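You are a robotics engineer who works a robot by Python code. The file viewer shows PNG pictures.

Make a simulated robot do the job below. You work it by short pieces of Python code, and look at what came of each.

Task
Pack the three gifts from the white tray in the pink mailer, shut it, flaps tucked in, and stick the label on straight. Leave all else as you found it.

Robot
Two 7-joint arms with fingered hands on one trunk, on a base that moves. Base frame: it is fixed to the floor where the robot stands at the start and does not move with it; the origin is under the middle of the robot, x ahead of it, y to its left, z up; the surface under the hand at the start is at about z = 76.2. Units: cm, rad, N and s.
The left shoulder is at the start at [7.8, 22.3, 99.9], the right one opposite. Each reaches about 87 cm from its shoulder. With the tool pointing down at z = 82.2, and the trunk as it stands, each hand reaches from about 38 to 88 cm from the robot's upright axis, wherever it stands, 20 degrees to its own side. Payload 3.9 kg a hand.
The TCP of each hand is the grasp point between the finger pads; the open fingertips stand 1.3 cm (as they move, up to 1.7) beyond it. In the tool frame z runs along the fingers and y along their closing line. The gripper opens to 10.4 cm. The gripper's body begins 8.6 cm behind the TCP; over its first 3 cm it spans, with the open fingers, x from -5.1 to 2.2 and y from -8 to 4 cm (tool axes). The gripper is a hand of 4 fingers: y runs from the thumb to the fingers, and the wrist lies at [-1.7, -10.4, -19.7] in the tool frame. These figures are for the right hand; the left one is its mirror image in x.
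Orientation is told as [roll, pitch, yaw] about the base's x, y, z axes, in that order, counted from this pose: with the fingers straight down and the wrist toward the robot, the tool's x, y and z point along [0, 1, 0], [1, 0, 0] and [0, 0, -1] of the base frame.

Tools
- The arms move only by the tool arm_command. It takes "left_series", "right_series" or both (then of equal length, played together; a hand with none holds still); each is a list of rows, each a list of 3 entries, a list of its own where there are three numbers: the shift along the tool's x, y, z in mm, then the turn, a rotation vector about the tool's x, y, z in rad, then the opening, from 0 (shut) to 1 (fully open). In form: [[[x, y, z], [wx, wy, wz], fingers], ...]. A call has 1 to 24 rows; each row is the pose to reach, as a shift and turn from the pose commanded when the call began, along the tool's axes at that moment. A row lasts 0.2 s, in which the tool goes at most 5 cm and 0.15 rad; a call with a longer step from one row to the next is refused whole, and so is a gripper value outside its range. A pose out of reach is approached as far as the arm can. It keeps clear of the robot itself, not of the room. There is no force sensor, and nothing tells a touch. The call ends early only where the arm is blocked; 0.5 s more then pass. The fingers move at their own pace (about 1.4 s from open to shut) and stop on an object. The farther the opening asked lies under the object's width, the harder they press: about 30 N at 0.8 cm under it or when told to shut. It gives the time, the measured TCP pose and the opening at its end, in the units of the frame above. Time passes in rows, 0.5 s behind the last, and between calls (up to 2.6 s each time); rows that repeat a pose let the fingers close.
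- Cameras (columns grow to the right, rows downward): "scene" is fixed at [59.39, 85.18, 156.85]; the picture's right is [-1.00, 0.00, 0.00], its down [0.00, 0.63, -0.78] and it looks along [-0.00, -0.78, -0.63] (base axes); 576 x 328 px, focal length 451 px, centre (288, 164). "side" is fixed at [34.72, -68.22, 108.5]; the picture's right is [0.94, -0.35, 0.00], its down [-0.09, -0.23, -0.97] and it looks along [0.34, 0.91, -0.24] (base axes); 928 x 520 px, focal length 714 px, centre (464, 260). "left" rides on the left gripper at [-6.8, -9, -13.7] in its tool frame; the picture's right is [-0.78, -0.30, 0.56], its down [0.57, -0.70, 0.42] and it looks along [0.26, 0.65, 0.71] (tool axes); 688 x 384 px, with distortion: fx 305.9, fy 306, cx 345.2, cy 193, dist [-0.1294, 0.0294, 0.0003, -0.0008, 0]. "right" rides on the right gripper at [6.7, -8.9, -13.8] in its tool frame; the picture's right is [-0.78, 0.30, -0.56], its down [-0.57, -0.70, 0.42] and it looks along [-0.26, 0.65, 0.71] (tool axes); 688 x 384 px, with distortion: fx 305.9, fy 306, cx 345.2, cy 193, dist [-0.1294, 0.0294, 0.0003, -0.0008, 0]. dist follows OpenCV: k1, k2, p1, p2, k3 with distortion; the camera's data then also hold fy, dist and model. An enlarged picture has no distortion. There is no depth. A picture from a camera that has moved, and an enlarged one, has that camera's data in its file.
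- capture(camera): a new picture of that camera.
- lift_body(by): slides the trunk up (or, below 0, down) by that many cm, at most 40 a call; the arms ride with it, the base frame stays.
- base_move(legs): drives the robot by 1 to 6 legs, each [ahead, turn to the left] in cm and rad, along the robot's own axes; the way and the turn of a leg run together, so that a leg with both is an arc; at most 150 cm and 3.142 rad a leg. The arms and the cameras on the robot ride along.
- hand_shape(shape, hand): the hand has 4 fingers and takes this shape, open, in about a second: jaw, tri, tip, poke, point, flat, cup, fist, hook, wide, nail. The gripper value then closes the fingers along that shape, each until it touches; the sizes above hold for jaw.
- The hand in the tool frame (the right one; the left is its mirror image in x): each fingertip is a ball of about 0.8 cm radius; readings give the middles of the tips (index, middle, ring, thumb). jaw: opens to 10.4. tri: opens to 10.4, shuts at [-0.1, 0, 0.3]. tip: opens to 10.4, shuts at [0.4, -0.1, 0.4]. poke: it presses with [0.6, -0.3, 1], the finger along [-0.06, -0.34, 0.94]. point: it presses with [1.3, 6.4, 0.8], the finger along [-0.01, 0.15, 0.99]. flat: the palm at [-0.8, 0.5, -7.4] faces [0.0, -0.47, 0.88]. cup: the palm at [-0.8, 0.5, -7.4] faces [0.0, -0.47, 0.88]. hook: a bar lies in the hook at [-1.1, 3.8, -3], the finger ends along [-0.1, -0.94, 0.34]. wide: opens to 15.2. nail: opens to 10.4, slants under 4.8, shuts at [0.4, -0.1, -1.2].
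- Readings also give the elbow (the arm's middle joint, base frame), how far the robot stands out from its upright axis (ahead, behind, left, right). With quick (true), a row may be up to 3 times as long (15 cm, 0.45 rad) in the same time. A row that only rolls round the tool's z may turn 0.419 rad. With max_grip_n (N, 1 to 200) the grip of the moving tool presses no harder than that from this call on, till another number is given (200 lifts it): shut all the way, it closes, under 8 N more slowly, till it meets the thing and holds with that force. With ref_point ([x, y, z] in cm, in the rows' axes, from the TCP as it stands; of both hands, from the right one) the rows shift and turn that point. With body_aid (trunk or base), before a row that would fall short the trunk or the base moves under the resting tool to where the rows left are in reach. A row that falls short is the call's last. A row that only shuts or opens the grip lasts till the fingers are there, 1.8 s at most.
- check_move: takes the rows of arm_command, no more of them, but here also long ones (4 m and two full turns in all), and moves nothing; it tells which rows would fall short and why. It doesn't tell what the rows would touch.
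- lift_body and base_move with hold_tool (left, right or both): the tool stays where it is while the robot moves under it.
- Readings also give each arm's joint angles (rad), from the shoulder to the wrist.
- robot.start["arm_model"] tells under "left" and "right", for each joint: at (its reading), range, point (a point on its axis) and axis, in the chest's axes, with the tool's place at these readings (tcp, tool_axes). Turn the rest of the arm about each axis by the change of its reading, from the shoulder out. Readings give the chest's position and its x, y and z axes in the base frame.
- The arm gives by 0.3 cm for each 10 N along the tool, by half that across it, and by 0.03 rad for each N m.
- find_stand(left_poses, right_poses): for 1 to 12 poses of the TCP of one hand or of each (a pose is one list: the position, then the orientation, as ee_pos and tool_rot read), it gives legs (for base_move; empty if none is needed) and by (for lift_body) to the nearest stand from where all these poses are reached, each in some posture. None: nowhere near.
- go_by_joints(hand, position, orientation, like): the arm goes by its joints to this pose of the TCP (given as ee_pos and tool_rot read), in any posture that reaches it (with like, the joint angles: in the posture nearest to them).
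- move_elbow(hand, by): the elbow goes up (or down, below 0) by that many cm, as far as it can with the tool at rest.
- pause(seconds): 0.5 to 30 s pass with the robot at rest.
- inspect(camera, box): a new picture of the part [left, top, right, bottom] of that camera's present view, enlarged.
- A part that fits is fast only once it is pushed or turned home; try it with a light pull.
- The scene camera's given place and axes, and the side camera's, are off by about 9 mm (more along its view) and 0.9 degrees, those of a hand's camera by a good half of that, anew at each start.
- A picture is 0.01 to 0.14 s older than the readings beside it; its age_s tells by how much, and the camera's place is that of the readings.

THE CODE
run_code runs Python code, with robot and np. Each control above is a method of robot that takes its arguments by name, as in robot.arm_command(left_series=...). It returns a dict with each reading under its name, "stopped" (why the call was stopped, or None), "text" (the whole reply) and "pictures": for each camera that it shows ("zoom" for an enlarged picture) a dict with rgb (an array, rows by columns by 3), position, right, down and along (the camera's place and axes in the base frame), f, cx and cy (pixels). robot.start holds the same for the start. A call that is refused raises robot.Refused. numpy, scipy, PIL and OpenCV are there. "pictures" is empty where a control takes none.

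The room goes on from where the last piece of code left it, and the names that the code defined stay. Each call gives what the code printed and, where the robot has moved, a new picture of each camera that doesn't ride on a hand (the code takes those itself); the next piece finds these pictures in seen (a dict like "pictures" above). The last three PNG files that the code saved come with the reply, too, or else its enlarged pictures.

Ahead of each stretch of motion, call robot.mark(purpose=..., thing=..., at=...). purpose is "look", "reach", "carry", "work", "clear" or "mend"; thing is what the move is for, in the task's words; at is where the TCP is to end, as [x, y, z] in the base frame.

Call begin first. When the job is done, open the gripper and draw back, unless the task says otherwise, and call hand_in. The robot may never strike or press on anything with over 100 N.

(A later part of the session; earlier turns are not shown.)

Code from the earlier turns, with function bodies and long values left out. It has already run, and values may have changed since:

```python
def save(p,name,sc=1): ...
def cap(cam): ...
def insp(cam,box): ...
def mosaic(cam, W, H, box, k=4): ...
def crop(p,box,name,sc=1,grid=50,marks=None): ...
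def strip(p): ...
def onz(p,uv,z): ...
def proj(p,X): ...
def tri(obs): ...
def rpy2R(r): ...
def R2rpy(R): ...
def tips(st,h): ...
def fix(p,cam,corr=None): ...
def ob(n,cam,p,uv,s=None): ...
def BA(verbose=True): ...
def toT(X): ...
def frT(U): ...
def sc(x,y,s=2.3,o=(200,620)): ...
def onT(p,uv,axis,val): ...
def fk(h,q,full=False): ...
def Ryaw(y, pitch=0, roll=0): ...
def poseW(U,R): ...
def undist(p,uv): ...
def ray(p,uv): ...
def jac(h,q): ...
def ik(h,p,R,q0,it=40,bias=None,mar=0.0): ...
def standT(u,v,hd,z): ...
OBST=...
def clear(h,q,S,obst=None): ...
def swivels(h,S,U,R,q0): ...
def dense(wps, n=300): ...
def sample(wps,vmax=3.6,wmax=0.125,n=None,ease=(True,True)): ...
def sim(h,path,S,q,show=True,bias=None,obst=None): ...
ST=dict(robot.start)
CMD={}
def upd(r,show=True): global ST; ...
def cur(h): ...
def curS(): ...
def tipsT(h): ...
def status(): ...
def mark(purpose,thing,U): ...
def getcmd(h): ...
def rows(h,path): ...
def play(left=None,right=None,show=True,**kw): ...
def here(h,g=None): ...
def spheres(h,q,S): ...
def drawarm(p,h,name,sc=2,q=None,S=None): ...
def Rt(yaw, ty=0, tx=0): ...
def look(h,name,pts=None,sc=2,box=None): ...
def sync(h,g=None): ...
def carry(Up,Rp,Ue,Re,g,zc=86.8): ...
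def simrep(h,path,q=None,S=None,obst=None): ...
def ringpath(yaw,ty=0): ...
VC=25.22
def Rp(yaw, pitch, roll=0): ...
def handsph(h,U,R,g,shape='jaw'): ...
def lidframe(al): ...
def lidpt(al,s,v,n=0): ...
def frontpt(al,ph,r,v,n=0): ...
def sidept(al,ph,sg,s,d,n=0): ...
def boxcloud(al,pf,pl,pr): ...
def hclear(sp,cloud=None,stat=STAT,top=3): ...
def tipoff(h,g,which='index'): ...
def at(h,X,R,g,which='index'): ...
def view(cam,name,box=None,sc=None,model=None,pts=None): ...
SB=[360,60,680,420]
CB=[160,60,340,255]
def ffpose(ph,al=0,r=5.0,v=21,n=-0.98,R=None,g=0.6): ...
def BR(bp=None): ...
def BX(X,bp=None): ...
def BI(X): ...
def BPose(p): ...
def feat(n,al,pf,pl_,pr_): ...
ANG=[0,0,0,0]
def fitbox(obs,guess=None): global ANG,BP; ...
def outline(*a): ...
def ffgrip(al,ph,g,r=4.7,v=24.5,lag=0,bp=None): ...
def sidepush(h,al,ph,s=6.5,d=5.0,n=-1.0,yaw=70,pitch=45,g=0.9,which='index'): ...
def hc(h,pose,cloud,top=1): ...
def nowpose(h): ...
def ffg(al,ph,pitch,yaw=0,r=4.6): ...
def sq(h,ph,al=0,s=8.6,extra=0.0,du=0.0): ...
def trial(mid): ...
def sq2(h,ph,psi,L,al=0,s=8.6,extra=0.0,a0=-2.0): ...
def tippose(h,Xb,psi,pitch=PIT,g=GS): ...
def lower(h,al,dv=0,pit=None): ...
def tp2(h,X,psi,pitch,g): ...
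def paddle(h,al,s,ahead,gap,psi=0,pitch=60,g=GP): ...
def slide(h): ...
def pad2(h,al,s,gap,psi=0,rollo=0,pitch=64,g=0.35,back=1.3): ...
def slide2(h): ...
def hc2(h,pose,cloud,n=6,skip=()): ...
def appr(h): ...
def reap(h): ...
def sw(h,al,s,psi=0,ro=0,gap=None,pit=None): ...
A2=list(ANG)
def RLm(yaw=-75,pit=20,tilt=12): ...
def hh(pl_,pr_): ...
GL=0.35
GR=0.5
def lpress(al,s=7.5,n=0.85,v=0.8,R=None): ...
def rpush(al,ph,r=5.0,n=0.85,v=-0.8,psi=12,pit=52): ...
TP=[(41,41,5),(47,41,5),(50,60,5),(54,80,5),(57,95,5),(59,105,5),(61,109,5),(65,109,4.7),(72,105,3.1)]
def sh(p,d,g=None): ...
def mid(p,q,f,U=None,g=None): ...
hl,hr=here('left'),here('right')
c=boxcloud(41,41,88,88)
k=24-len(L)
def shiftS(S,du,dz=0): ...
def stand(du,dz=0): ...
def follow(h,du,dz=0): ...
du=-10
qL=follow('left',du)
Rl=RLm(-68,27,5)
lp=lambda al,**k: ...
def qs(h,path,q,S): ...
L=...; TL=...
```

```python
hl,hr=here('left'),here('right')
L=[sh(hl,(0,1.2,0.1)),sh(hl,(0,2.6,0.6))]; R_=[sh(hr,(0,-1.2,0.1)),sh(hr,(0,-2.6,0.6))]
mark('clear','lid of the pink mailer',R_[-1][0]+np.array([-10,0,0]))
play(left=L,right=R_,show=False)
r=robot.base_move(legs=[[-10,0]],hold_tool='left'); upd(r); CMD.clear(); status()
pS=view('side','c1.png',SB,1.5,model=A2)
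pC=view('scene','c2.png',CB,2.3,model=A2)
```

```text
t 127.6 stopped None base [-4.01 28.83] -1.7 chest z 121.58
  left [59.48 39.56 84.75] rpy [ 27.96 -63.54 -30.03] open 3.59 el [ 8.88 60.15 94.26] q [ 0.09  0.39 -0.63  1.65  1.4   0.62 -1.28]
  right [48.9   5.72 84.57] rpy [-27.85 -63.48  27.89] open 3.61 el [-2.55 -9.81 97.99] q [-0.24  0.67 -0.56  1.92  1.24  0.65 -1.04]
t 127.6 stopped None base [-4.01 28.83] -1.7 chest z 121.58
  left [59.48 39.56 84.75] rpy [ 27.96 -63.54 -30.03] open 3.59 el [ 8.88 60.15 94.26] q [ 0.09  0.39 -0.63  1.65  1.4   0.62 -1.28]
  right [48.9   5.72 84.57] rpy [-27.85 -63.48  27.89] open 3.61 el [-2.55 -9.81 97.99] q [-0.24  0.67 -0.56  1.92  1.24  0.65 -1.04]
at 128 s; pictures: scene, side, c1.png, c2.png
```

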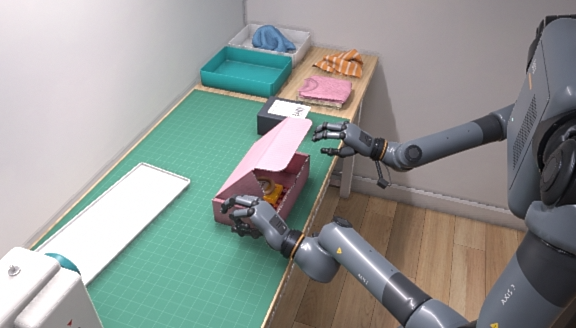

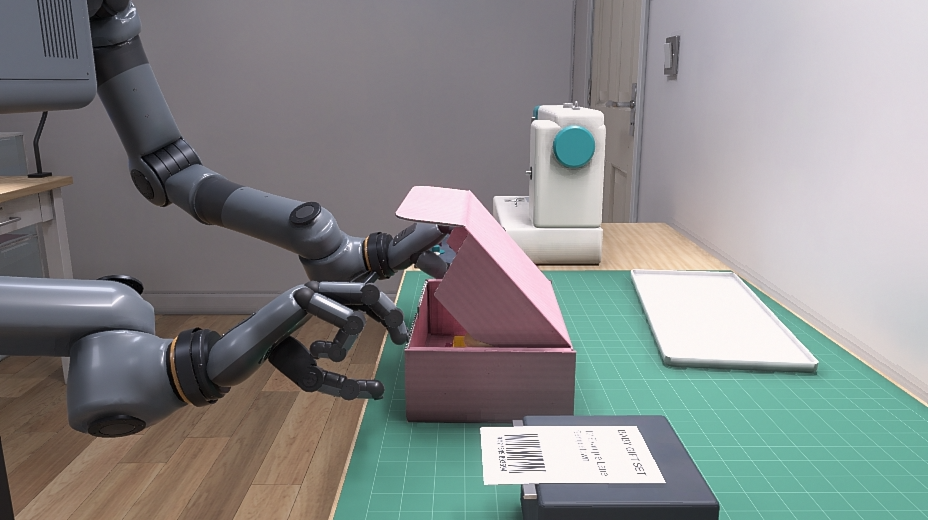

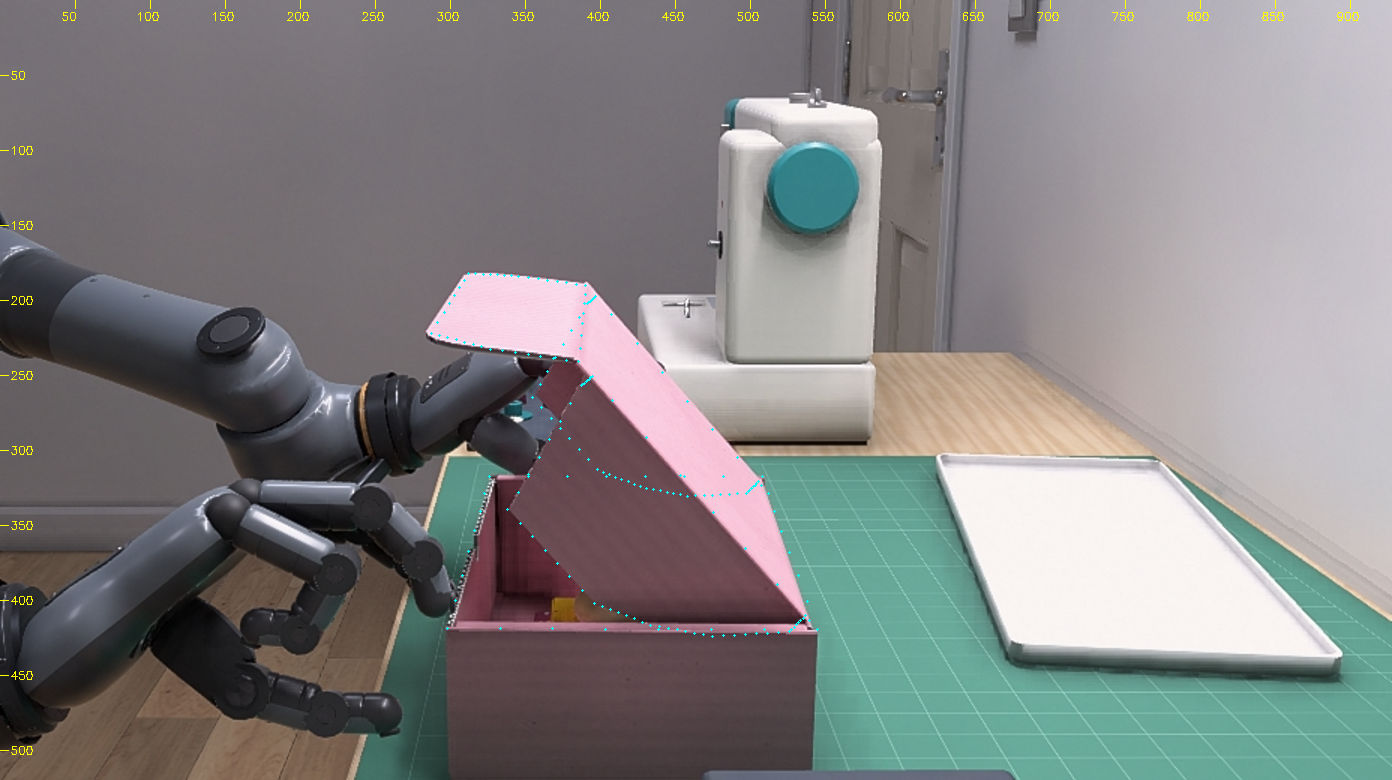

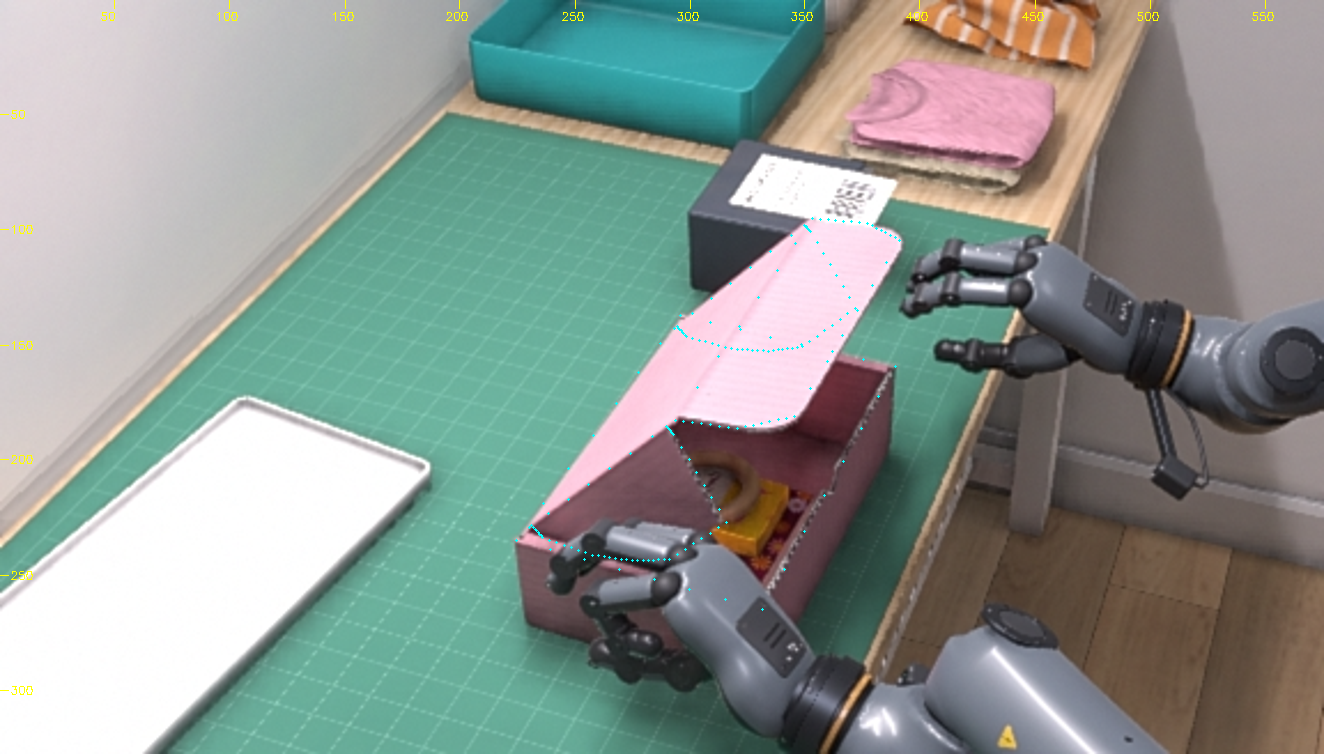

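```python
hl,hr=here('left'),here('right'); B=BR()
rp=lambda *a,**k: rpush(*a,psi=18,pit=52,**k)
e=lp(41,n=3.2)
WL=[hl,(BX((60.5,43.3,88.5)),B@Rp(-28,63,-3),GL),(BX((62,41,93.5)),B@Rp(-52,60),GL),(BX((63.5,35,96)),B@Rp(-64,42),GL),mid(hl,e,1,BI(e[0])+[0,2.5,0.3]),lp(41,n=1.8),lp(41,n=0.9),lp(47)]
WR=[hr,mid(hr,rp(41,41),0.35,(47.8,8.8,91),GR),mid(hr,rp(41,41),0.7,(47.6,13,97),GR),rp(41,41,n=3.4,v=-5),rp(41,41,n=2.2),rp(44,41,n=2.0),rp(47,41,n=1.6)]
L=sample(WL,vmax=3.2,wmax=0.12); R_=sample(WR,n=len(L)); print(len(L))
R_=[(p[0],p[1],GR) for p in R_]
c=boxcloud(41,41,88,88)
print([hc2('left',a,c,1)[0][0] for a in L]); print([hc2('right',a,c,1)[0][0] for a in R_]); print(min(hh(a,b) for a,b in zip(L,R_)))
k=24-len(L); ext=[(54,80,5),(61,109,5),(72,105,3.1),(90,90,0)][:k]
r=robot.check_move(left_series=rows('left',list(L)+[lp(w[0]) for w in ext]),right_series=rows('right',list(R_)+[rp(*w) if w[0]<90 else rp(72,105,3.1,n=3) for w in ext])); print(r['text'][:300])
```

```text
Traceback (most recent call last):
  File "code102", line 7, in <module>
    L=sample(WL,vmax=3.2,wmax=0.12); R_=sample(WR,n=len(L)); print(len(L))
  File "code13", line 17, in sample
    F=dense(wps);s=np.linspace(0,1,400);U,R,g=F(s)
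  File "code13", line 12, in dense
    f=PchipInterpolator(d,np.c_[U,rv,g]) if len(wps)>2 else (lambda s:np.outer(1-s,np.r_[U[0],rv[0],g[0]])+np.outer(s,np.r_[U[1],rv[1],g[1]]))
      ~~~~~~~~~~~~~~~~~^^^^^^^^^^^^^^^^^
ValueError: `y` must contain only finite values.
at 128 s; pictures: none, as the robot has not moved
```

```python
print(here('left')[2]); sync('left',0.35); sync('right',0.35)
hl,hr=here('left'),here('right'); print(hl[2],hr[2])
WL=[hl,(BX((60.5,43.3,88.5)),B@Rp(-28,63,-3),GL),(BX((62,41,93.5)),B@Rp(-52,60),GL),(BX((63.5,35,96)),B@Rp(-64,42),GL),mid(hl,e,1,BI(e[0])+[0,2.5,0.3]),lp(41,n=1.8),lp(41,n=0.9),lp(47)]
WR=[hr,mid(hr,rp(41,41),0.35,(47.8,8.8,91),GR),mid(hr,rp(41,41),0.7,(47.6,13,97),GR),rp(41,41,n=3.4,v=-5),rp(41,41,n=2.2),rp(44,41,n=2.0),rp(47,41,n=1.6)]
L=sample(WL,vmax=3.2,wmax=0.12); R_=sample(WR,n=len(L)); print(len(L))
R_=[(p[0],p[1],GR) for p in R_]
c=boxcloud(41,41,88,88)
print([hc2('left',a,c,1)[0][0] for a in L]); print([hc2('right',a,c,1)[0][0] for a in R_]); print(min(hh(a,b) for a,b in zip(L,R_)))
k=24-len(L); ext=[(54,80,5),(61,109,5),(72,105,3.1),(90,90,0)][:k]
r=robot.check_move(left_series=rows('left',list(L)+[lp(w[0]) for w in ext]),right_series=rows('right',list(R_)+[rp(*w) if w[0]<90 else rp(72,105,3.1,n=3) for w in ext])); print(r['text'][:300])
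```

```text
None
0.35 0.35
19
[3.1, 3.7, 4.5, 4.9, 5.1, 5.1, 5.1, 5.0, 5.1, 4.6, 4.0, 3.6, 3.5, 3.5, 3.3, 2.7, 1.6, -0.1, -0.7]
[4.1, 4.2, 4.4, 3.8, 3.1, 2.6, 1.9, 1.9, 2.4, 2.5, 2.5, 2.5, 2.5, 2.5, 2.2, 1.7, 0.3, -0.6, -0.6]
(6.9, 'cam', 'index')
every row is in reach
left fingertips at the last pose, as now bent (base frame): [[62.8, -3.5, 86.6], [64.8, -3.5, 86.4], [66.9, 2.0, 90.1], [63.5, 1.4, 84.3]]
right fingertips at the last pose, as now bent (base frame): [[52.7, 5.8, 84.9], [52.6, 3.8, 84.9], [45.9, 2.3, 85.8], [49.3, 5.1, 80.8]]
at 128 s; pictures: scene, side
```

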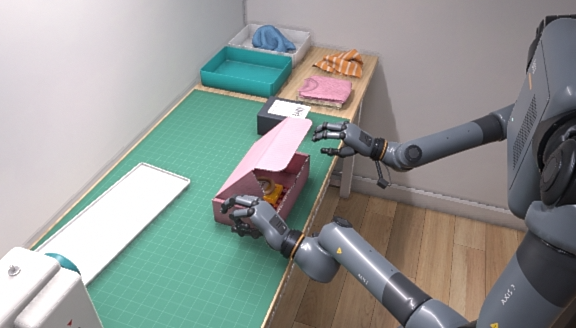

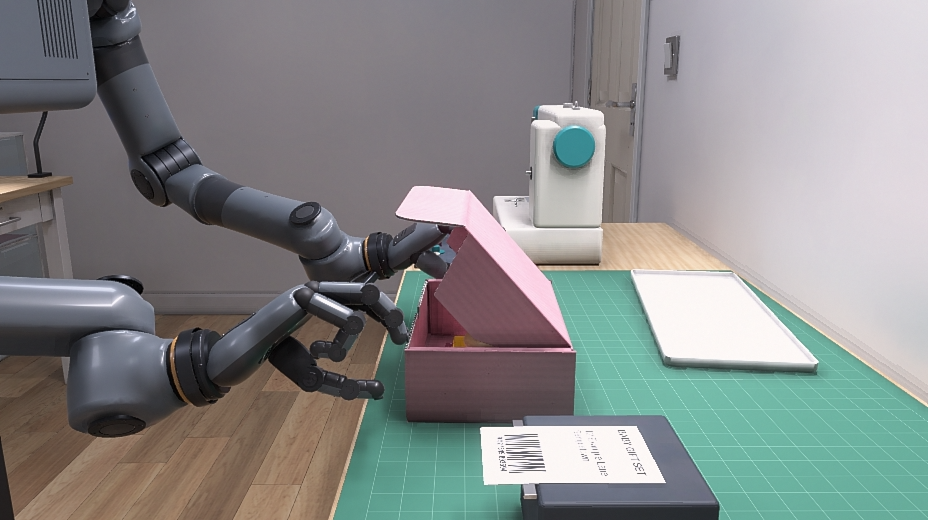

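```python
WL[-3:]=[lp(41,n=1.8,s=7.9),lp(41,n=0.9,s=7.75),lp(47)]
L=sample(WL,n=20); R_=[(p[0],p[1],GR) for p in sample(WR,n=20)]
mark('reach','lid and front flap of the pink mailer',R_[-1][0])
play(left=L,right=R_)
A2=[47,41,88,88]
print(ST['left_fingertips'],ST['right_fingertips'])
pS=view('side','c1.png',SB,1.5,model=A2)
pC=view('scene','c2.png',CB,2.3,model=A2)
```

```text
left err [0.28 0.02 0.23] 0.004
right err [-0.2   0.06 -0.07] 0.004
t 132.1 stopped None base [-3.97 28.83] -1.7 chest z 121.6
  left [62.7  21.23 90.9 ] rpy [ -5.1  -24.87 -66.99] open 3.46 el [ 33.21  57.51 119.57] q [ 1.4   0.6  -1.93  1.15  0.51  0.43  1.14]
  right [47.32 22.4  93.48] rpy [  0.11 -51.8   16.61] open 5.01 el [  4.63 -12.44 100.04] q [ 0.02  0.79 -0.63  2.29  2.47  0.63 -1.88]
[[-0.94, 2.65, 0.38], [1.05, 2.58, 0.44], [3.0, -0.72, -5.33], [0.02, -2.46, 0.25]] [[1.04, 3.35, 0.48], [-1.08, 3.38, 0.36], [-2.95, -0.69, -5.38], [-0.04, -3.41, 0.27]]
at 132 s; pictures: scene, side, c1.png, c2.png
```

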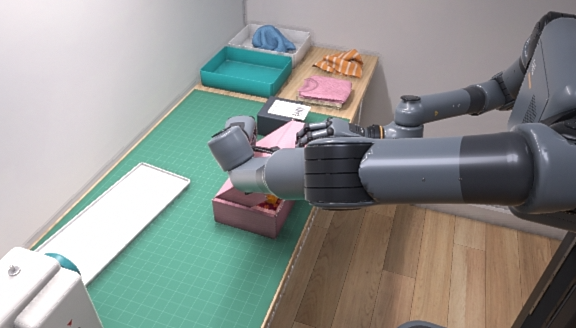

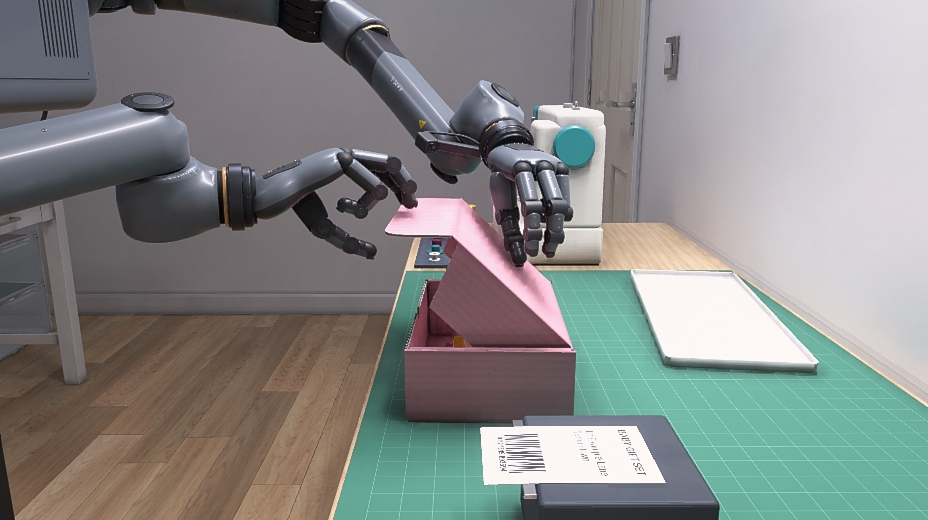

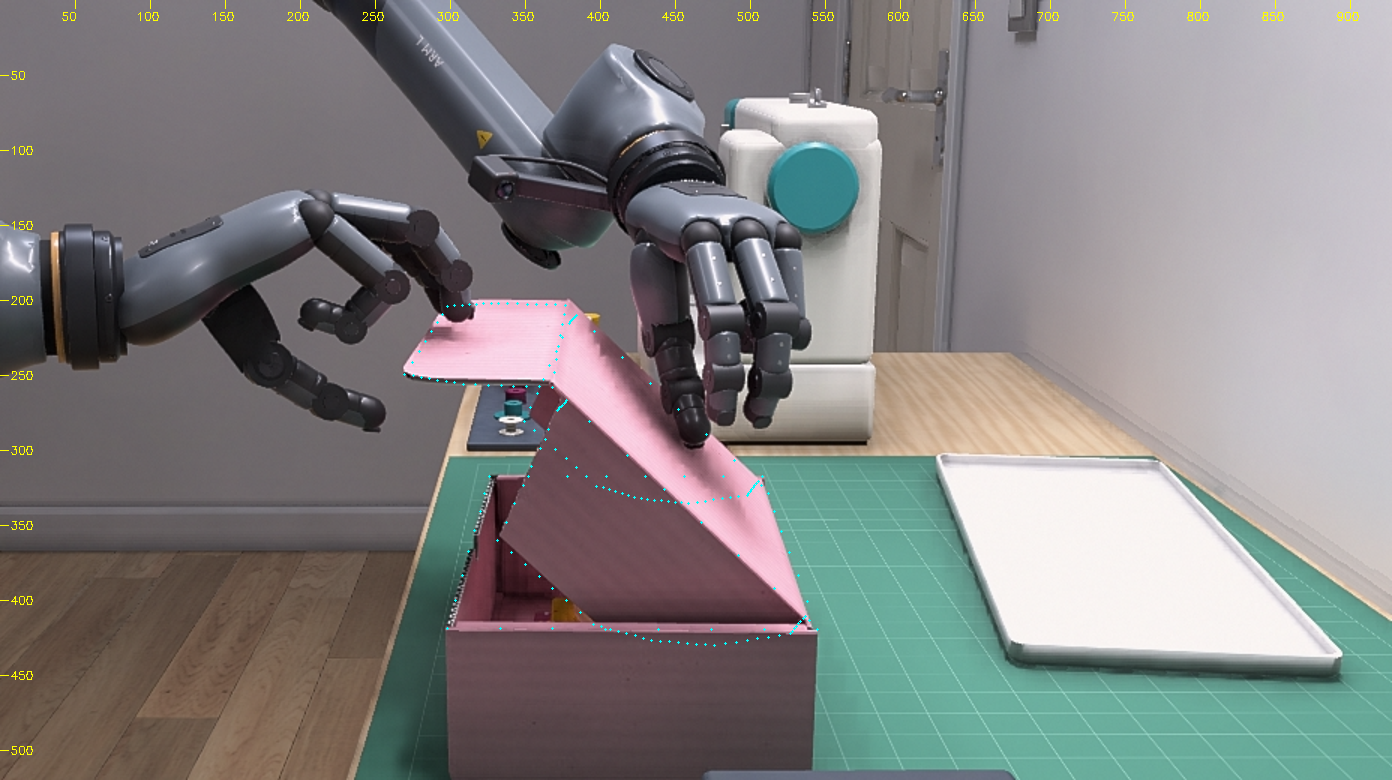

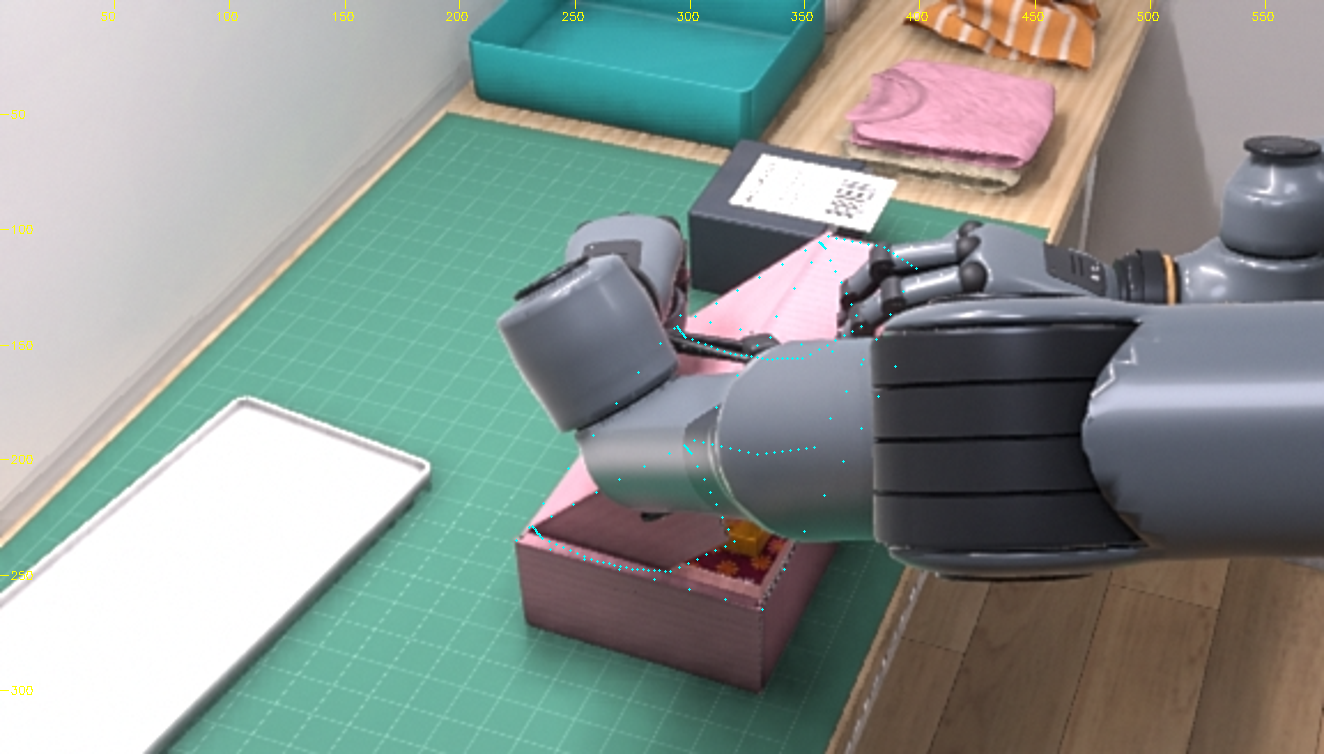

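```python
TP2=[(47,41,4.9),(48.5,50,4.9),(50,60,4.9),(52,72,4.9),(54,84,4.9),(56,95,4.9),(57.5,103,4.9),(58,107,4.9)]
R_=sample([here('right')]+[rp(*w) for w in TP2],vmax=1.4); n=len(R_); print(n)
# lid angle of each row from the nearest waypoint
W=np.array([rp(*w)[0] for w in TP2]); al_w=np.array([w[0] for w in TP2]); dw=np.r_[0,np.cumsum(np.linalg.norm(np.diff(W,axis=0),axis=1))]
def al_of(U):
    ts=np.linspace(0,dw[-1],200); Pn=np.c_[[np.interp(ts,dw,W[:,k]) for k in range(3)]].T
    return np.interp(ts[np.linalg.norm(Pn-U,axis=1).argmin()],dw,al_w)
als=[al_of(p[0]) for p in R_]; print(np.round(als,1))
L=[lp(a) for a in als]
mark('work','front flap of the pink mailer',R_[-1][0])
play(left=L,right=R_)
A2=[58,107,88,88]
print(ST['left_fingertips'],ST['right_fingertips'])
pS=view('side','c1.png',SB,1.5,model=A2)
pC=view('scene','c2.png',CB,2.3,model=A2)
```

```text
9
[47.  47.4 49.  50.7 52.4 54.4 56.3 57.6 58. ]
left err [ 0.14  0.14 -0.02] 0.003
right err [-0.08  0.04  0.  ] 0.002
t 134.2 stopped None base [-3.98 28.83] -1.7 chest z 121.6
  left [61.56 21.38 89.61] rpy [ -5.21 -24.92 -67.22] open 3.53 el [ 32.96  58.23 119.04] q [ 1.36  0.62 -1.9   1.19  0.51  0.4   1.11]
  right [48.49 22.35 84.92] rpy [ -0.06 -52.02  16.55] open 5.18 el [ 2.45 -8.12 96.69] q [-0.07  0.6  -0.66  2.05  2.09  0.45 -1.67]
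[[-0.94, 2.65, 0.38], [1.05, 2.58, 0.44], [3.0, -0.72, -5.33], [0.0, -2.67, 0.35]] [[1.04, 3.35, 0.48], [-1.08, 3.38, 0.36], [-2.95, -0.69, -5.38], [-0.04, -3.41, 0.27]]
at 134 s; pictures: scene, side, c1.png, c2.png
```

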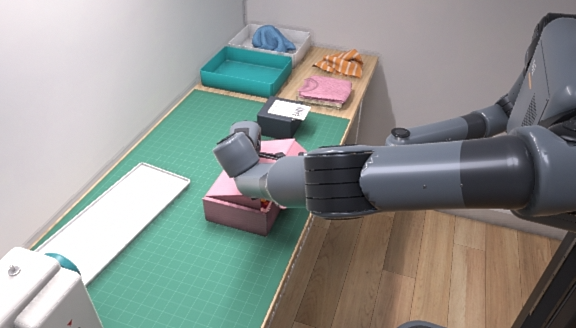

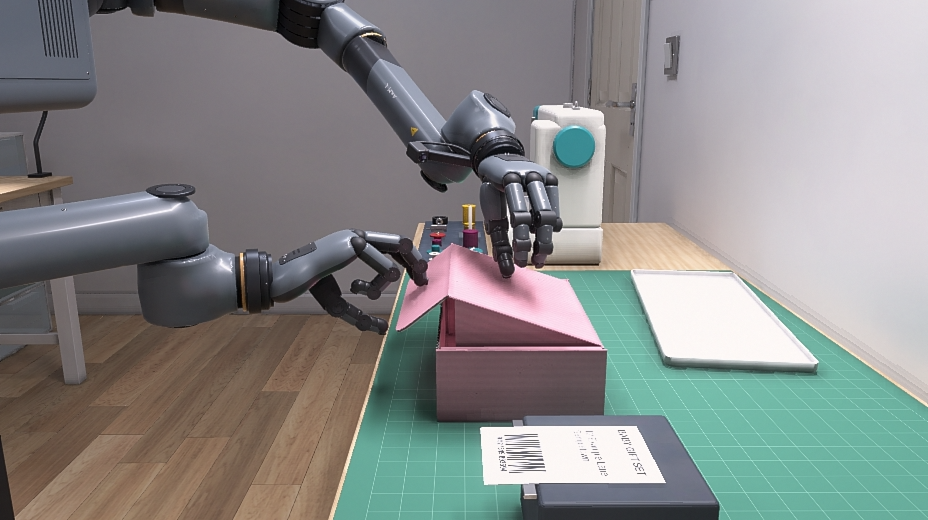

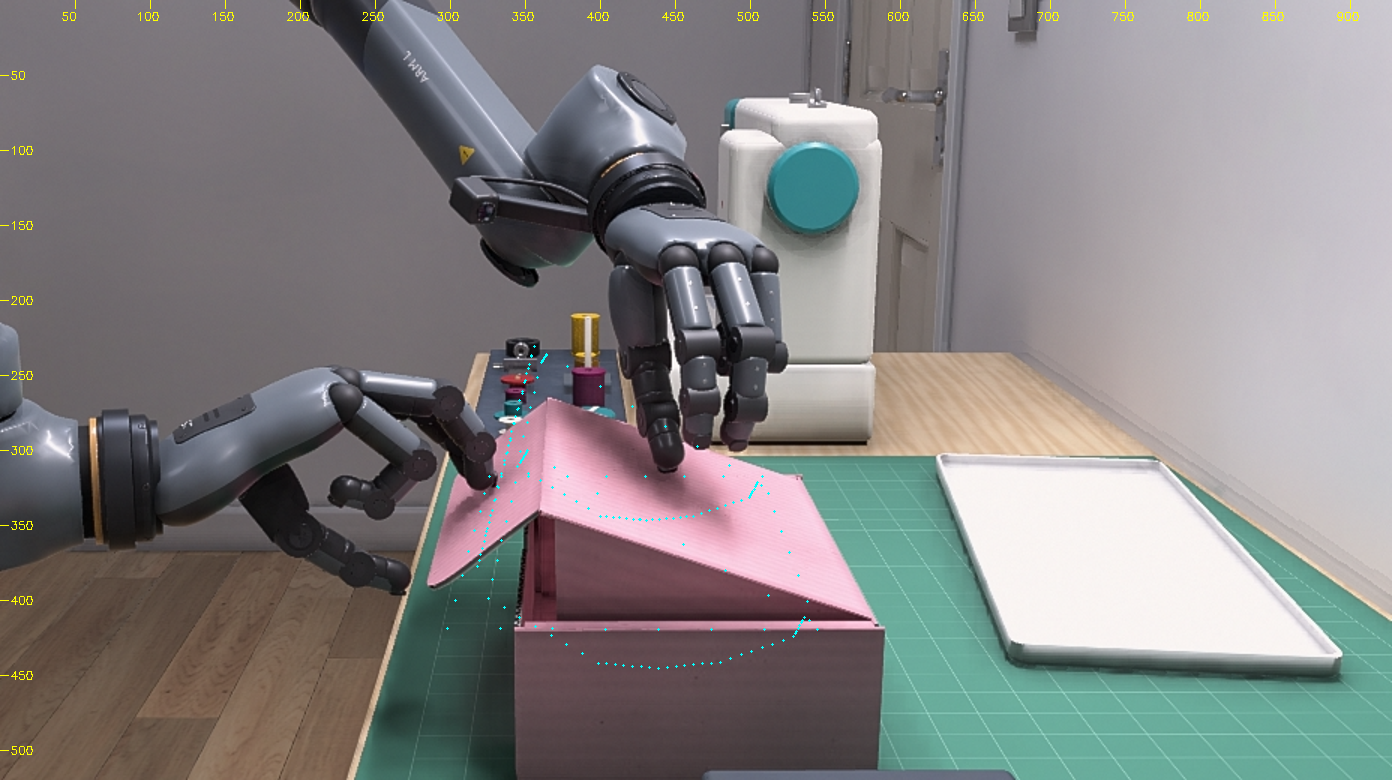

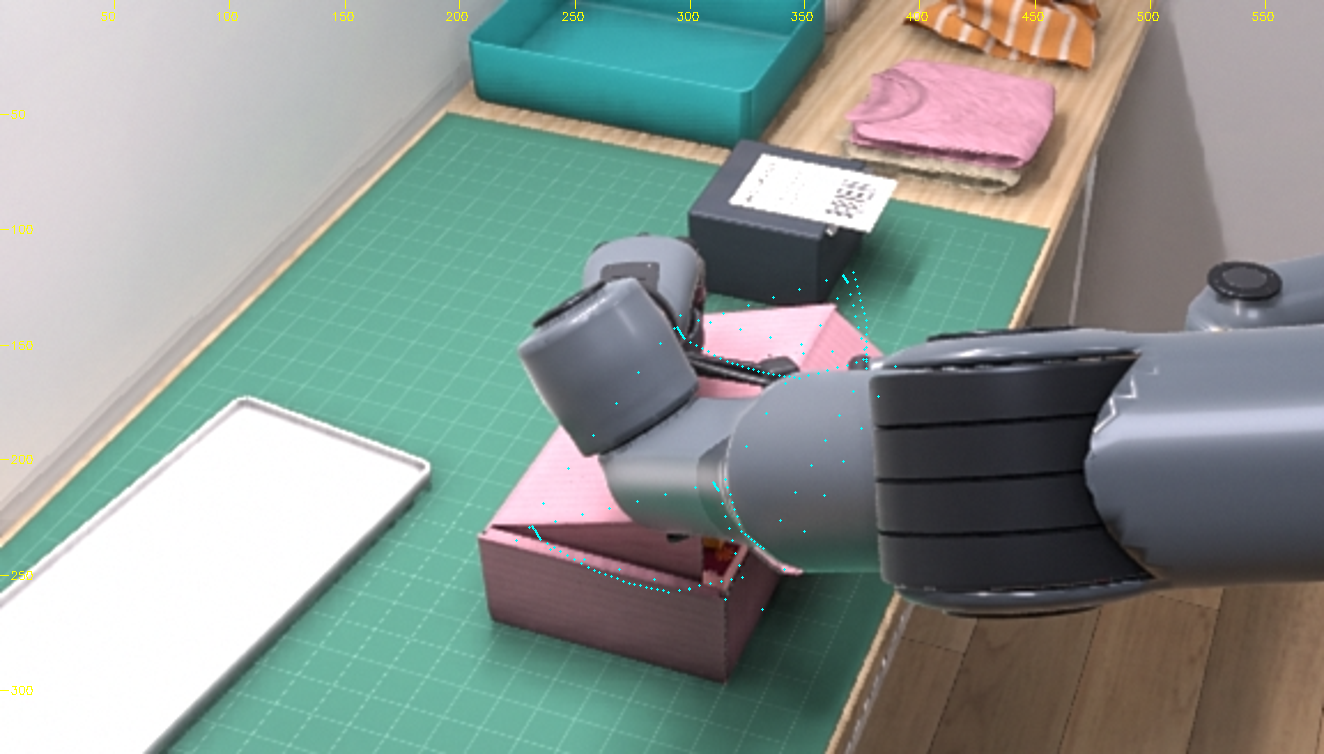

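```python
fitbox([(pS,1.5,dict(FRt=(515,627),BRt=(884,628),lidR=(540,511),lidL=(549,399))),(pC,2.3,dict(BLt=(479,535),BLb=(492,619),FLb=(725,682),FLt=(724,594),lidR=(834,306)))],guess=None)
ANG[1]=52; ANG[2]=ANG[3]=88
pS=view('side','c1.png',SB,1.5,model=ANG)
c=boxcloud(*ANG)
for h in ('left','right'):
    U,R=cur(h); print(h,BI(U).round(1),[np.round(BI(t),1).tolist() for t in tipsT(h)],hc2(h,(U,R,here(h)[2]),c,4))
m=robot.start['arm_model']['left']; print(m if len(str(m))<1500 else str(m)[:1500])
```

```text
BP [ 2.9  -2.55 -0.22] ANG [71.01 40.55 93.13 89.18] res [-0.04  0.07 -0.02 -0.03  0.12  0.08  0.1   0.06  0.01 -0.06  0.   -0.09  0.09  0.05  0.01  0.29  0.02 -0.08]
left [58.7 23.9 89.6] [[58.8, 21.2, 90.5], [60.6, 22.0, 90.2], [60.8, 27.8, 93.9], [57.7, 26.0, 88.2]] [(0.9, 'thumb_tip', 'lid'), (1.2, 'thumb', 'lid'), (3.2, 'index_tip', 'lid'), (3.6, 'middle_tip', 'lid')]
right [45.6 24.9 84.9] [[47.6, 26.6, 87.3], [48.2, 24.5, 87.4], [42.0, 20.7, 87.7], [43.8, 24.3, 82.1]] [(-0.1, 'middle_tip', 'ff'), (0.3, 'index_tip', 'ff'), (0.4, 'middle', 'ff'), (0.8, 'index', 'ff')]
{'at': [0.41033, 0.67544, -0.08098, 2.45306, 0.64141, -2.00695, 0.69499], 'range': [[-1.15192, 2.96706], [-0.40143, 2.56563], [-2.56563, 2.56563], [0.03491, 2.51327], [-2.86234, 2.86234], [-2.00713, 2.00713], [-3.00197, 3.00197]], 'point': [[6.98, 15.35, 0.01], [7.8, 22.25, 0.17], [11.02, 27.48, -5.96], [21.29, 39.14, -19.27], [27.42, 33.53, -11.6], [37.56, 24.8, 8.3], [40.87, 24.8, 3.91]], 'axis': [[0.0, -0.9553, -0.2955], [0.917, -0.1179, 0.3812], [-0.3712, -0.6025, 0.7066], [0.0717, -0.7773, -0.6251], [-0.3017, 0.5805, -0.7563], [-0.5114, -0.768, -0.3854], [-0.6018, 0.0, 0.7986]], 'slides': [False, False, False, False, False, False, False], 'tcp': [48.0, 23.12, -11.35], 'tool_axes': [[0.0, 1.0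, 0.0], [1.0, 0.0, 0.0], [0.0, 0.0, -1.0]]}
at 134 s; pictures: c1.png
```

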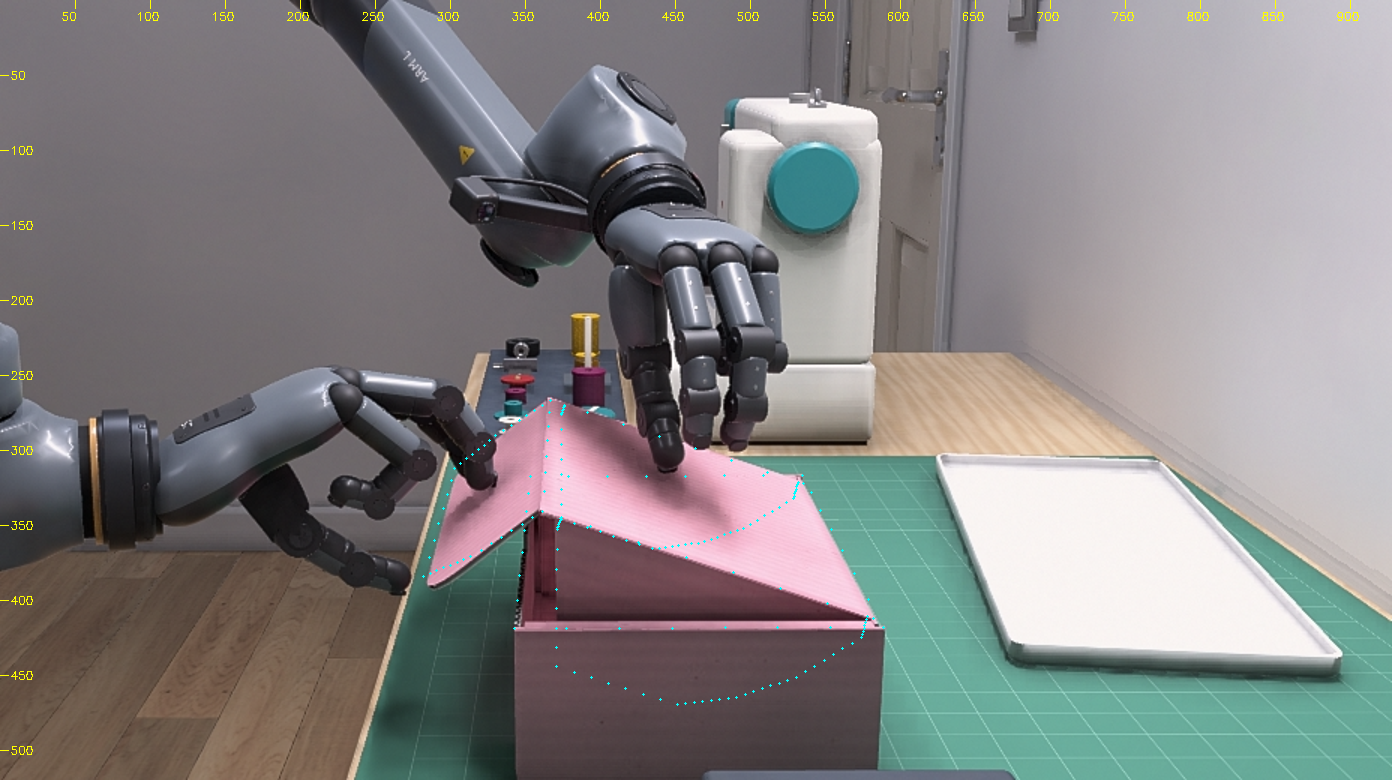

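```python
c50=boxcloud(50,41,88,88)
def block(yaw,pit,tilt,g,z,v=0.0,gap=0.0):
    R=RLm(yaw,pit,tilt)
    U,R,g=at('left',np.array([70,VC+v,z]),R,g,'thumb')
    sp=handsph('left',U,R,g,'tri'); best=None
    for c_,r_,nm in sp:
        dz=max(0,c_[2]-83.8)
        if dz<r_ and abs(c_[1]-VC)<12.3:
            m_=c_[0]-np.sqrt(r_*r_-dz*dz)
            if best is None or m_<best[0]: best=(m_,nm,c_.copy())
    U=U+np.array([66.3+gap-best[0],VC+v-best[2][1],0])
    return BPose((U,R,g)),best[1],round(best[2][2],1)
shl=curS()[0]+curS()[1]@np.array([7.8,22.25,0.17])
for yaw,pit,tilt,g,z in [(-50,10,0,0.05,81.5),(-55,15,0,0.05,81.5),(-60,20,0,0.05,81.5),(-60,20,8,0.05,81.5),(-70,25,0,0.05,81.5),(-70,25,0,0.35,81.5),(-80,27,0,0.35,81),(-60,25,0,0.35,81.5),(-60,35,0,0.2,81.5)]:
    p,nm,zc=block(yaw,pit,tilt,g,z)
    wr=p[0]+p[1]@np.array([1.7,-10.4,-19.7])
    r=robot.check_move(left_series=rows('left',[(p[0]+[0,0,7],p[1],g),p]))
    print((yaw,pit,tilt,g,z),nm,zc,'reach %.1f'%np.linalg.norm(wr-shl),hc2('left',p,c50,5),'\n    ',r['text'][:150].split('\n')[0])
```

```text
(-50, 10, 0, 0.05, 81.5) thumb 83.7 reach 67.1 [(-0.0, 'thumb', 'back'), (0.1, 'cam', 'lid'), (0.2, 'thumb', 'lid'), (0.4, 'cam', 'ff'), (1.3, 'thumb_tip', 'back')] 
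     left hand would fall short: row 1, 2 (row 1: joint 3 at its end (1 is at the shoulder); short by 0.5 cm and 0.017 rad; the last pose is in reach with 
(-55, 15, 0, 0.05, 81.5) thumb 84.4 reach 67.4 [(-0.8, 'cam', 'lid'), (0.0, 'thumb', 'back'), (0.1, 'cam', 'ff'), (0.1, 'thumb', 'lid'), (1.4, 'thumb_tip', 'back')] 
     left hand would fall short: row 1, 2 (row 1: joint 3 at its end (1 is at the shoulder); short by 0.4 cm and 0.0 rad; the last pose is in reach with th
(-60, 20, 0, 0.05, 81.5) thumb 85.0 reach 68.4 [(-1.2, 'cam', 'lid'), (0.0, 'thumb', 'back'), (0.2, 'thumb', 'lid'), (0.8, 'cam', 'ff'), (1.8, 'thumb_tip', 'back')] 
     left hand would fall short: row 1, 2 (row 1: joint 3 at its end (1 is at the shoulder); short by 1.4 cm and 0.017 rad; the last pose is in reach with 
(-60, 20, 8, 0.05, 81.5) thumb 84.3 reach 69.2 [(0.0, 'thumb', 'back'), (0.2, 'thumb', 'lid'), (0.5, 'cam', 'lid'), (1.0, 'thumb_tip', 'back'), (1.4, 'cam', 'ff')] 
     left hand would fall short: row 1, 2 (row 1: joint 3 at its end (1 is at the shoulder); short by 2.3 cm and 0.052 rad; the last pose is in reach with 
(-70, 25, 0, 0.05, 81.5) thumb 84.7 reach 70.4 [(-1.4, 'cam', 'lid'), (0.0, 'thumb', 'back'), (0.2, 'thumb', 'lid'), (1.8, 'index', 'back'), (1.8, 'index_tip', 'back')] 
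     left hand would fall short: row 1, 2 (row 1: the arm is stretched; short by 3.4 cm and 0.017 rad; the last pose is in reach with the trunk moved by -2
(-70, 25, 0, 0.35, 81.5) thumb 83.6 reach 69.5 [(-1.3, 'cam', 'lid'), (-0.0, 'thumb', 'back'), (0.2, 'thumb', 'lid'), (0.7, 'thumb_tip', 'back'), (1.5, 'cam', 'ff')] 
     left hand would fall short: row 1, 2 (row 1: the arm is stretched; short by 2.7 cm and 0.017 rad; the last pose is in reach with the trunk moved by -2
(-80, 27, 0, 0.35, 81) thumb 84.7 reach 72.6 [(-0.7, 'cam', 'lid'), (0.0, 'thumb', 'back'), (0.2, 'thumb', 'lid'), (0.8, 'cam', 'lf'), (0.9, 'index', 'back')] 
     left hand would fall short: row 1, 2 (row 1: joint 3 at its end (1 is at the shoulder); short by 4.6 cm and 0.087 rad; no clear posture reaches the la
(-60, 25, 0, 0.35, 81.5) thumb 84.4 reach 67.7 [(-1.8, 'cam', 'lid'), (0.0, 'thumb', 'back'), (0.1, 'thumb', 'lid'), (0.5, 'cam', 'ff'), (1.0, 'thumb_tip', 'back')] 
     left hand would fall short: row 1, 2 (row 1: the arm is stretched; short by 0.6 cm and 0.017 rad; the last pose is in reach with the trunk moved by -1
(-60, 35, 0, 0.2, 81.5) thumb 84.4 reach 68.8 [(-0.1, 'cam', 'lid'), (0.0, 'thumb', 'back'), (0.2, 'thumb', 'lid'), (0.7, 'flange', 'lid'), (0.7, 'wrist', 'lf')] 
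     left hand would fall short: row 1, 2 (row 1: the arm is stretched; short by 1.7 cm and 0.035 rad; the last pose is in reach with the trunk moved by -1
at 134 s; pictures: scene, side
```

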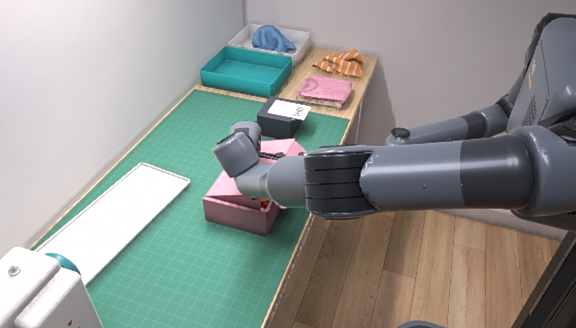

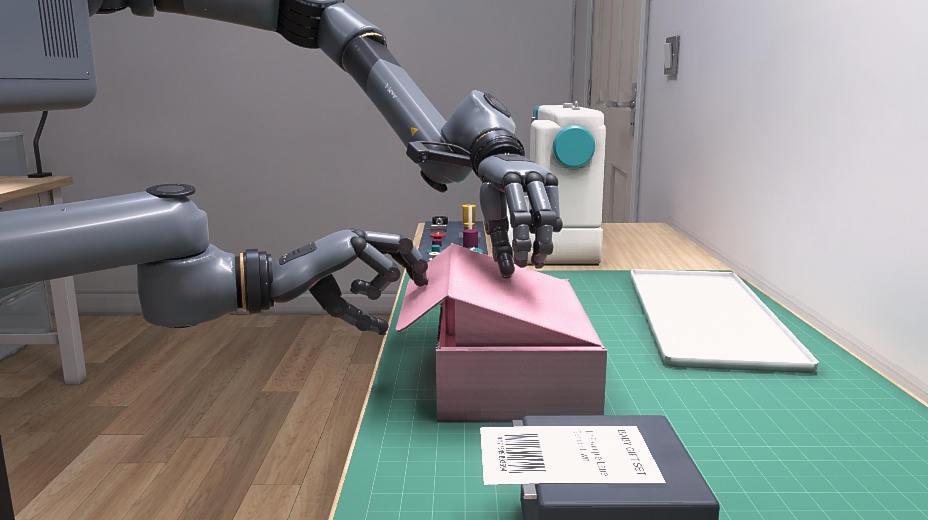

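```python
c53=boxcloud(52,41,88,88)
def follow2(h,du):
    q=np.array(ST[h+'_joint angles']); return q
res=[]
for yaw in (-55,-65,-75,-85):
  for pit in (10,18,26):
    for tilt in (0,8,16):
        p,nm,zc=block(yaw,pit,tilt,0.35,82.2)
        wr=p[0]+p[1]@np.array([1.7,-10.4,-19.7]); cl=[x for x in hc2('left',p,c53,12) if not x[1].startswith('thumb')][0]
        res.append((round(np.linalg.norm(wr-shl-[6,0,0]),1),yaw,pit,tilt,nm,zc,cl))
for x in sorted(res): 
    if x[-1][0]>1.0: print(x)
```

```text
(np.float64(62.6), -55, 10, 0, 'thumb', np.float64(83.7), (1.8, 'cam', 'lid'))
(np.float64(63.2), -55, 18, 8, 'thumb', np.float64(83.6), (2.3, 'cam', 'lid'))
(np.float64(63.8), -55, 26, 16, 'thumb', np.float64(83.6), (2.6, 'cam', 'lid'))
(np.float64(63.9), -65, 10, 0, 'thumb', np.float64(83.7), (2.0, 'index_tip', 'back'))
(np.float64(64.2), -65, 26, 8, 'thumb', np.float64(83.5), (1.1, 'cam', 'lid'))
(np.float64(64.6), -55, 10, 8, 'thumb', np.float64(83.8), (2.9, 'index_tip', 'back'))
(np.float64(64.9), -65, 18, 8, 'thumb', np.float64(83.6), (2.1, 'index_tip', 'back'))
(np.float64(65.1), -55, 18, 16, 'thumb', np.float64(83.7), (3.0, 'index_tip', 'back'))
(np.float64(65.8), -65, 26, 16, 'thumb', np.float64(83.5), (2.2, 'index_tip', 'back'))
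(np.float64(66.0), -65, 10, 8, 'thumb', np.float64(83.7), (1.9, 'index_tip', 'back'))
(np.float64(66.4), -75, 26, 8, 'thumb', np.float64(83.4), (1.2, 'index_tip', 'back'))
(np.float64(66.7), -55, 10, 16, 'thumb', np.float64(83.8), (2.7, 'index_tip', 'back'))
(np.float64(66.9), -65, 18, 16, 'thumb', np.float64(83.6), (2.0, 'index_tip', 'back'))
(np.float64(68.1), -75, 26, 16, 'thumb', np.float64(83.4), (1.3, 'index_tip', 'back'))
(np.float64(68.1), -65, 10, 16, 'thumb', np.float64(83.8), (1.8, 'index_tip', 'back'))
at 134 s; pictures: none, as the robot has not moved
```

```python
hd=curS()[1][:,0]
def off(P,d): return [(p[0]-hd*d,p[1],p[2]) for p in P]
LOW=[(58,43,5.4),(63,52,5.4),(66,60,5.3),(67.5,69,5.2),(66.5,78,5.1),(63,88,5),(60,98,5),(59,107,5),(62,109,4.9),(66,109,4.5),(72,105,3.1)]
for psi in (18,28):
  for d in (5,6.5):
    rq=lambda *a,**k: rpush(*a,psi=psi,pit=52,**k)
    PR=[here('right')]+[rq(55,41,5.4,n=1.2)]+[rq(*w) for w in LOW]
    r=robot.check_move(right_series=rows('right',off(PR,d))); print('R',psi,d,r['text'][:160].split('\n')[0])
for yaw,pit,tilt in ((-55,18,8),(-55,26,16),(-60,22,11)):
  for d in (5,6.5):
    p,nm,zc=block(yaw,pit,tilt,0.35,82.2)
    r=robot.check_move(left_series=rows('left',off([(p[0]+[0.3,0,4],p[1],0.35),p],d))); print('L',(yaw,pit,tilt),d,r['text'][:160].split('\n')[0])
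for w in LOW: print(w,frontpt(w[0],w[1],6.5,VC)[[0,2]].round(1),hc2('right',rpush(*w,psi=22),boxcloud(w[0],w[1],88,88),6)[2:])
```

```text
R 18 5 every row is in reach
R 18 6.5 every row is in reach
R 28 5 every row is in reach
R 28 6.5 every row is in reach
L (-55, 18, 8) 5 every row is in reach
L (-55, 18, 8) 6.5 every row is in reach
L (-55, 26, 16) 5 every row is in reach
L (-55, 26, 16) 6.5 every row is in reach
L (-60, 22, 11) 5 every row is in reach
L (-60, 22, 11) 6.5 every row is in reach
(58, 43, 5.4) [46.7 90.6] [(0.6, 'middle', 'ff'), (0.8, 'index', 'ff'), (1.8, 'ring', 'ff'), (4.7, 'thumb_tip', 'ff')]
(63, 52, 5.4) [46.5 87.9] [(0.6, 'middle', 'ff'), (1.0, 'index', 'ff'), (2.1, 'ring', 'ff'), (4.7, 'thumb_tip', 'ff')]
(66, 60, 5.3) [46.8 86.1] [(0.6, 'middle', 'ff'), (1.1, 'index', 'ff'), (2.3, 'ring', 'ff'), (4.0, 'middle_tip', 'front')]
(67.5, 69, 5.2) [47.4 84.8] [(0.7, 'index_tip', 'ff'), (1.2, 'index', 'ff'), (2.5, 'ring', 'ff'), (2.9, 'middle_tip', 'front')]
(66.5, 78, 5.1) [48.2 84.5] [(0.7, 'index_tip', 'ff'), (1.2, 'index', 'ff'), (2.3, 'middle_tip', 'front'), (2.5, 'ring', 'ff')]
(63, 88, 5) [49.2 85. ] [(0.8, 'index_tip', 'ff'), (1.2, 'index', 'ff'), (2.3, 'middle_tip', 'front'), (2.5, 'ring', 'ff')]
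(60, 98, 5) [50.3 85.3] [(0.8, 'index_tip', 'ff'), (1.2, 'index', 'ff'), (2.4, 'ring', 'ff'), (2.5, 'middle_tip', 'front')]
(59, 107, 5) [51.3 85.3] [(0.8, 'index_tip', 'ff'), (1.1, 'index', 'ff'), (2.3, 'ring', 'ff'), (2.4, 'index_tip', 'front')]
(62, 109, 4.9) [51.5 84.5] [(0.8, 'index_tip', 'ff'), (1.1, 'index', 'ff'), (1.7, 'index_tip', 'front'), (1.7, 'middle_tip', 'front')]
(66, 109, 4.5) [51.5 83.5] [(0.8, 'index_tip', 'ff'), (1.0, 'index_tip', 'front'), (1.0, 'middle_tip', 'front'), (1.1, 'index', 'ff')]
(72, 105, 3.1) [51.1 81.9] [(0.8, 'middle_tip', 'front'), (0.9, 'index_tip', 'ff'), (1.0, 'index', 'ff'), (1.0, 'index_tip', 'front')]
at 134 s; pictures: scene, side
```

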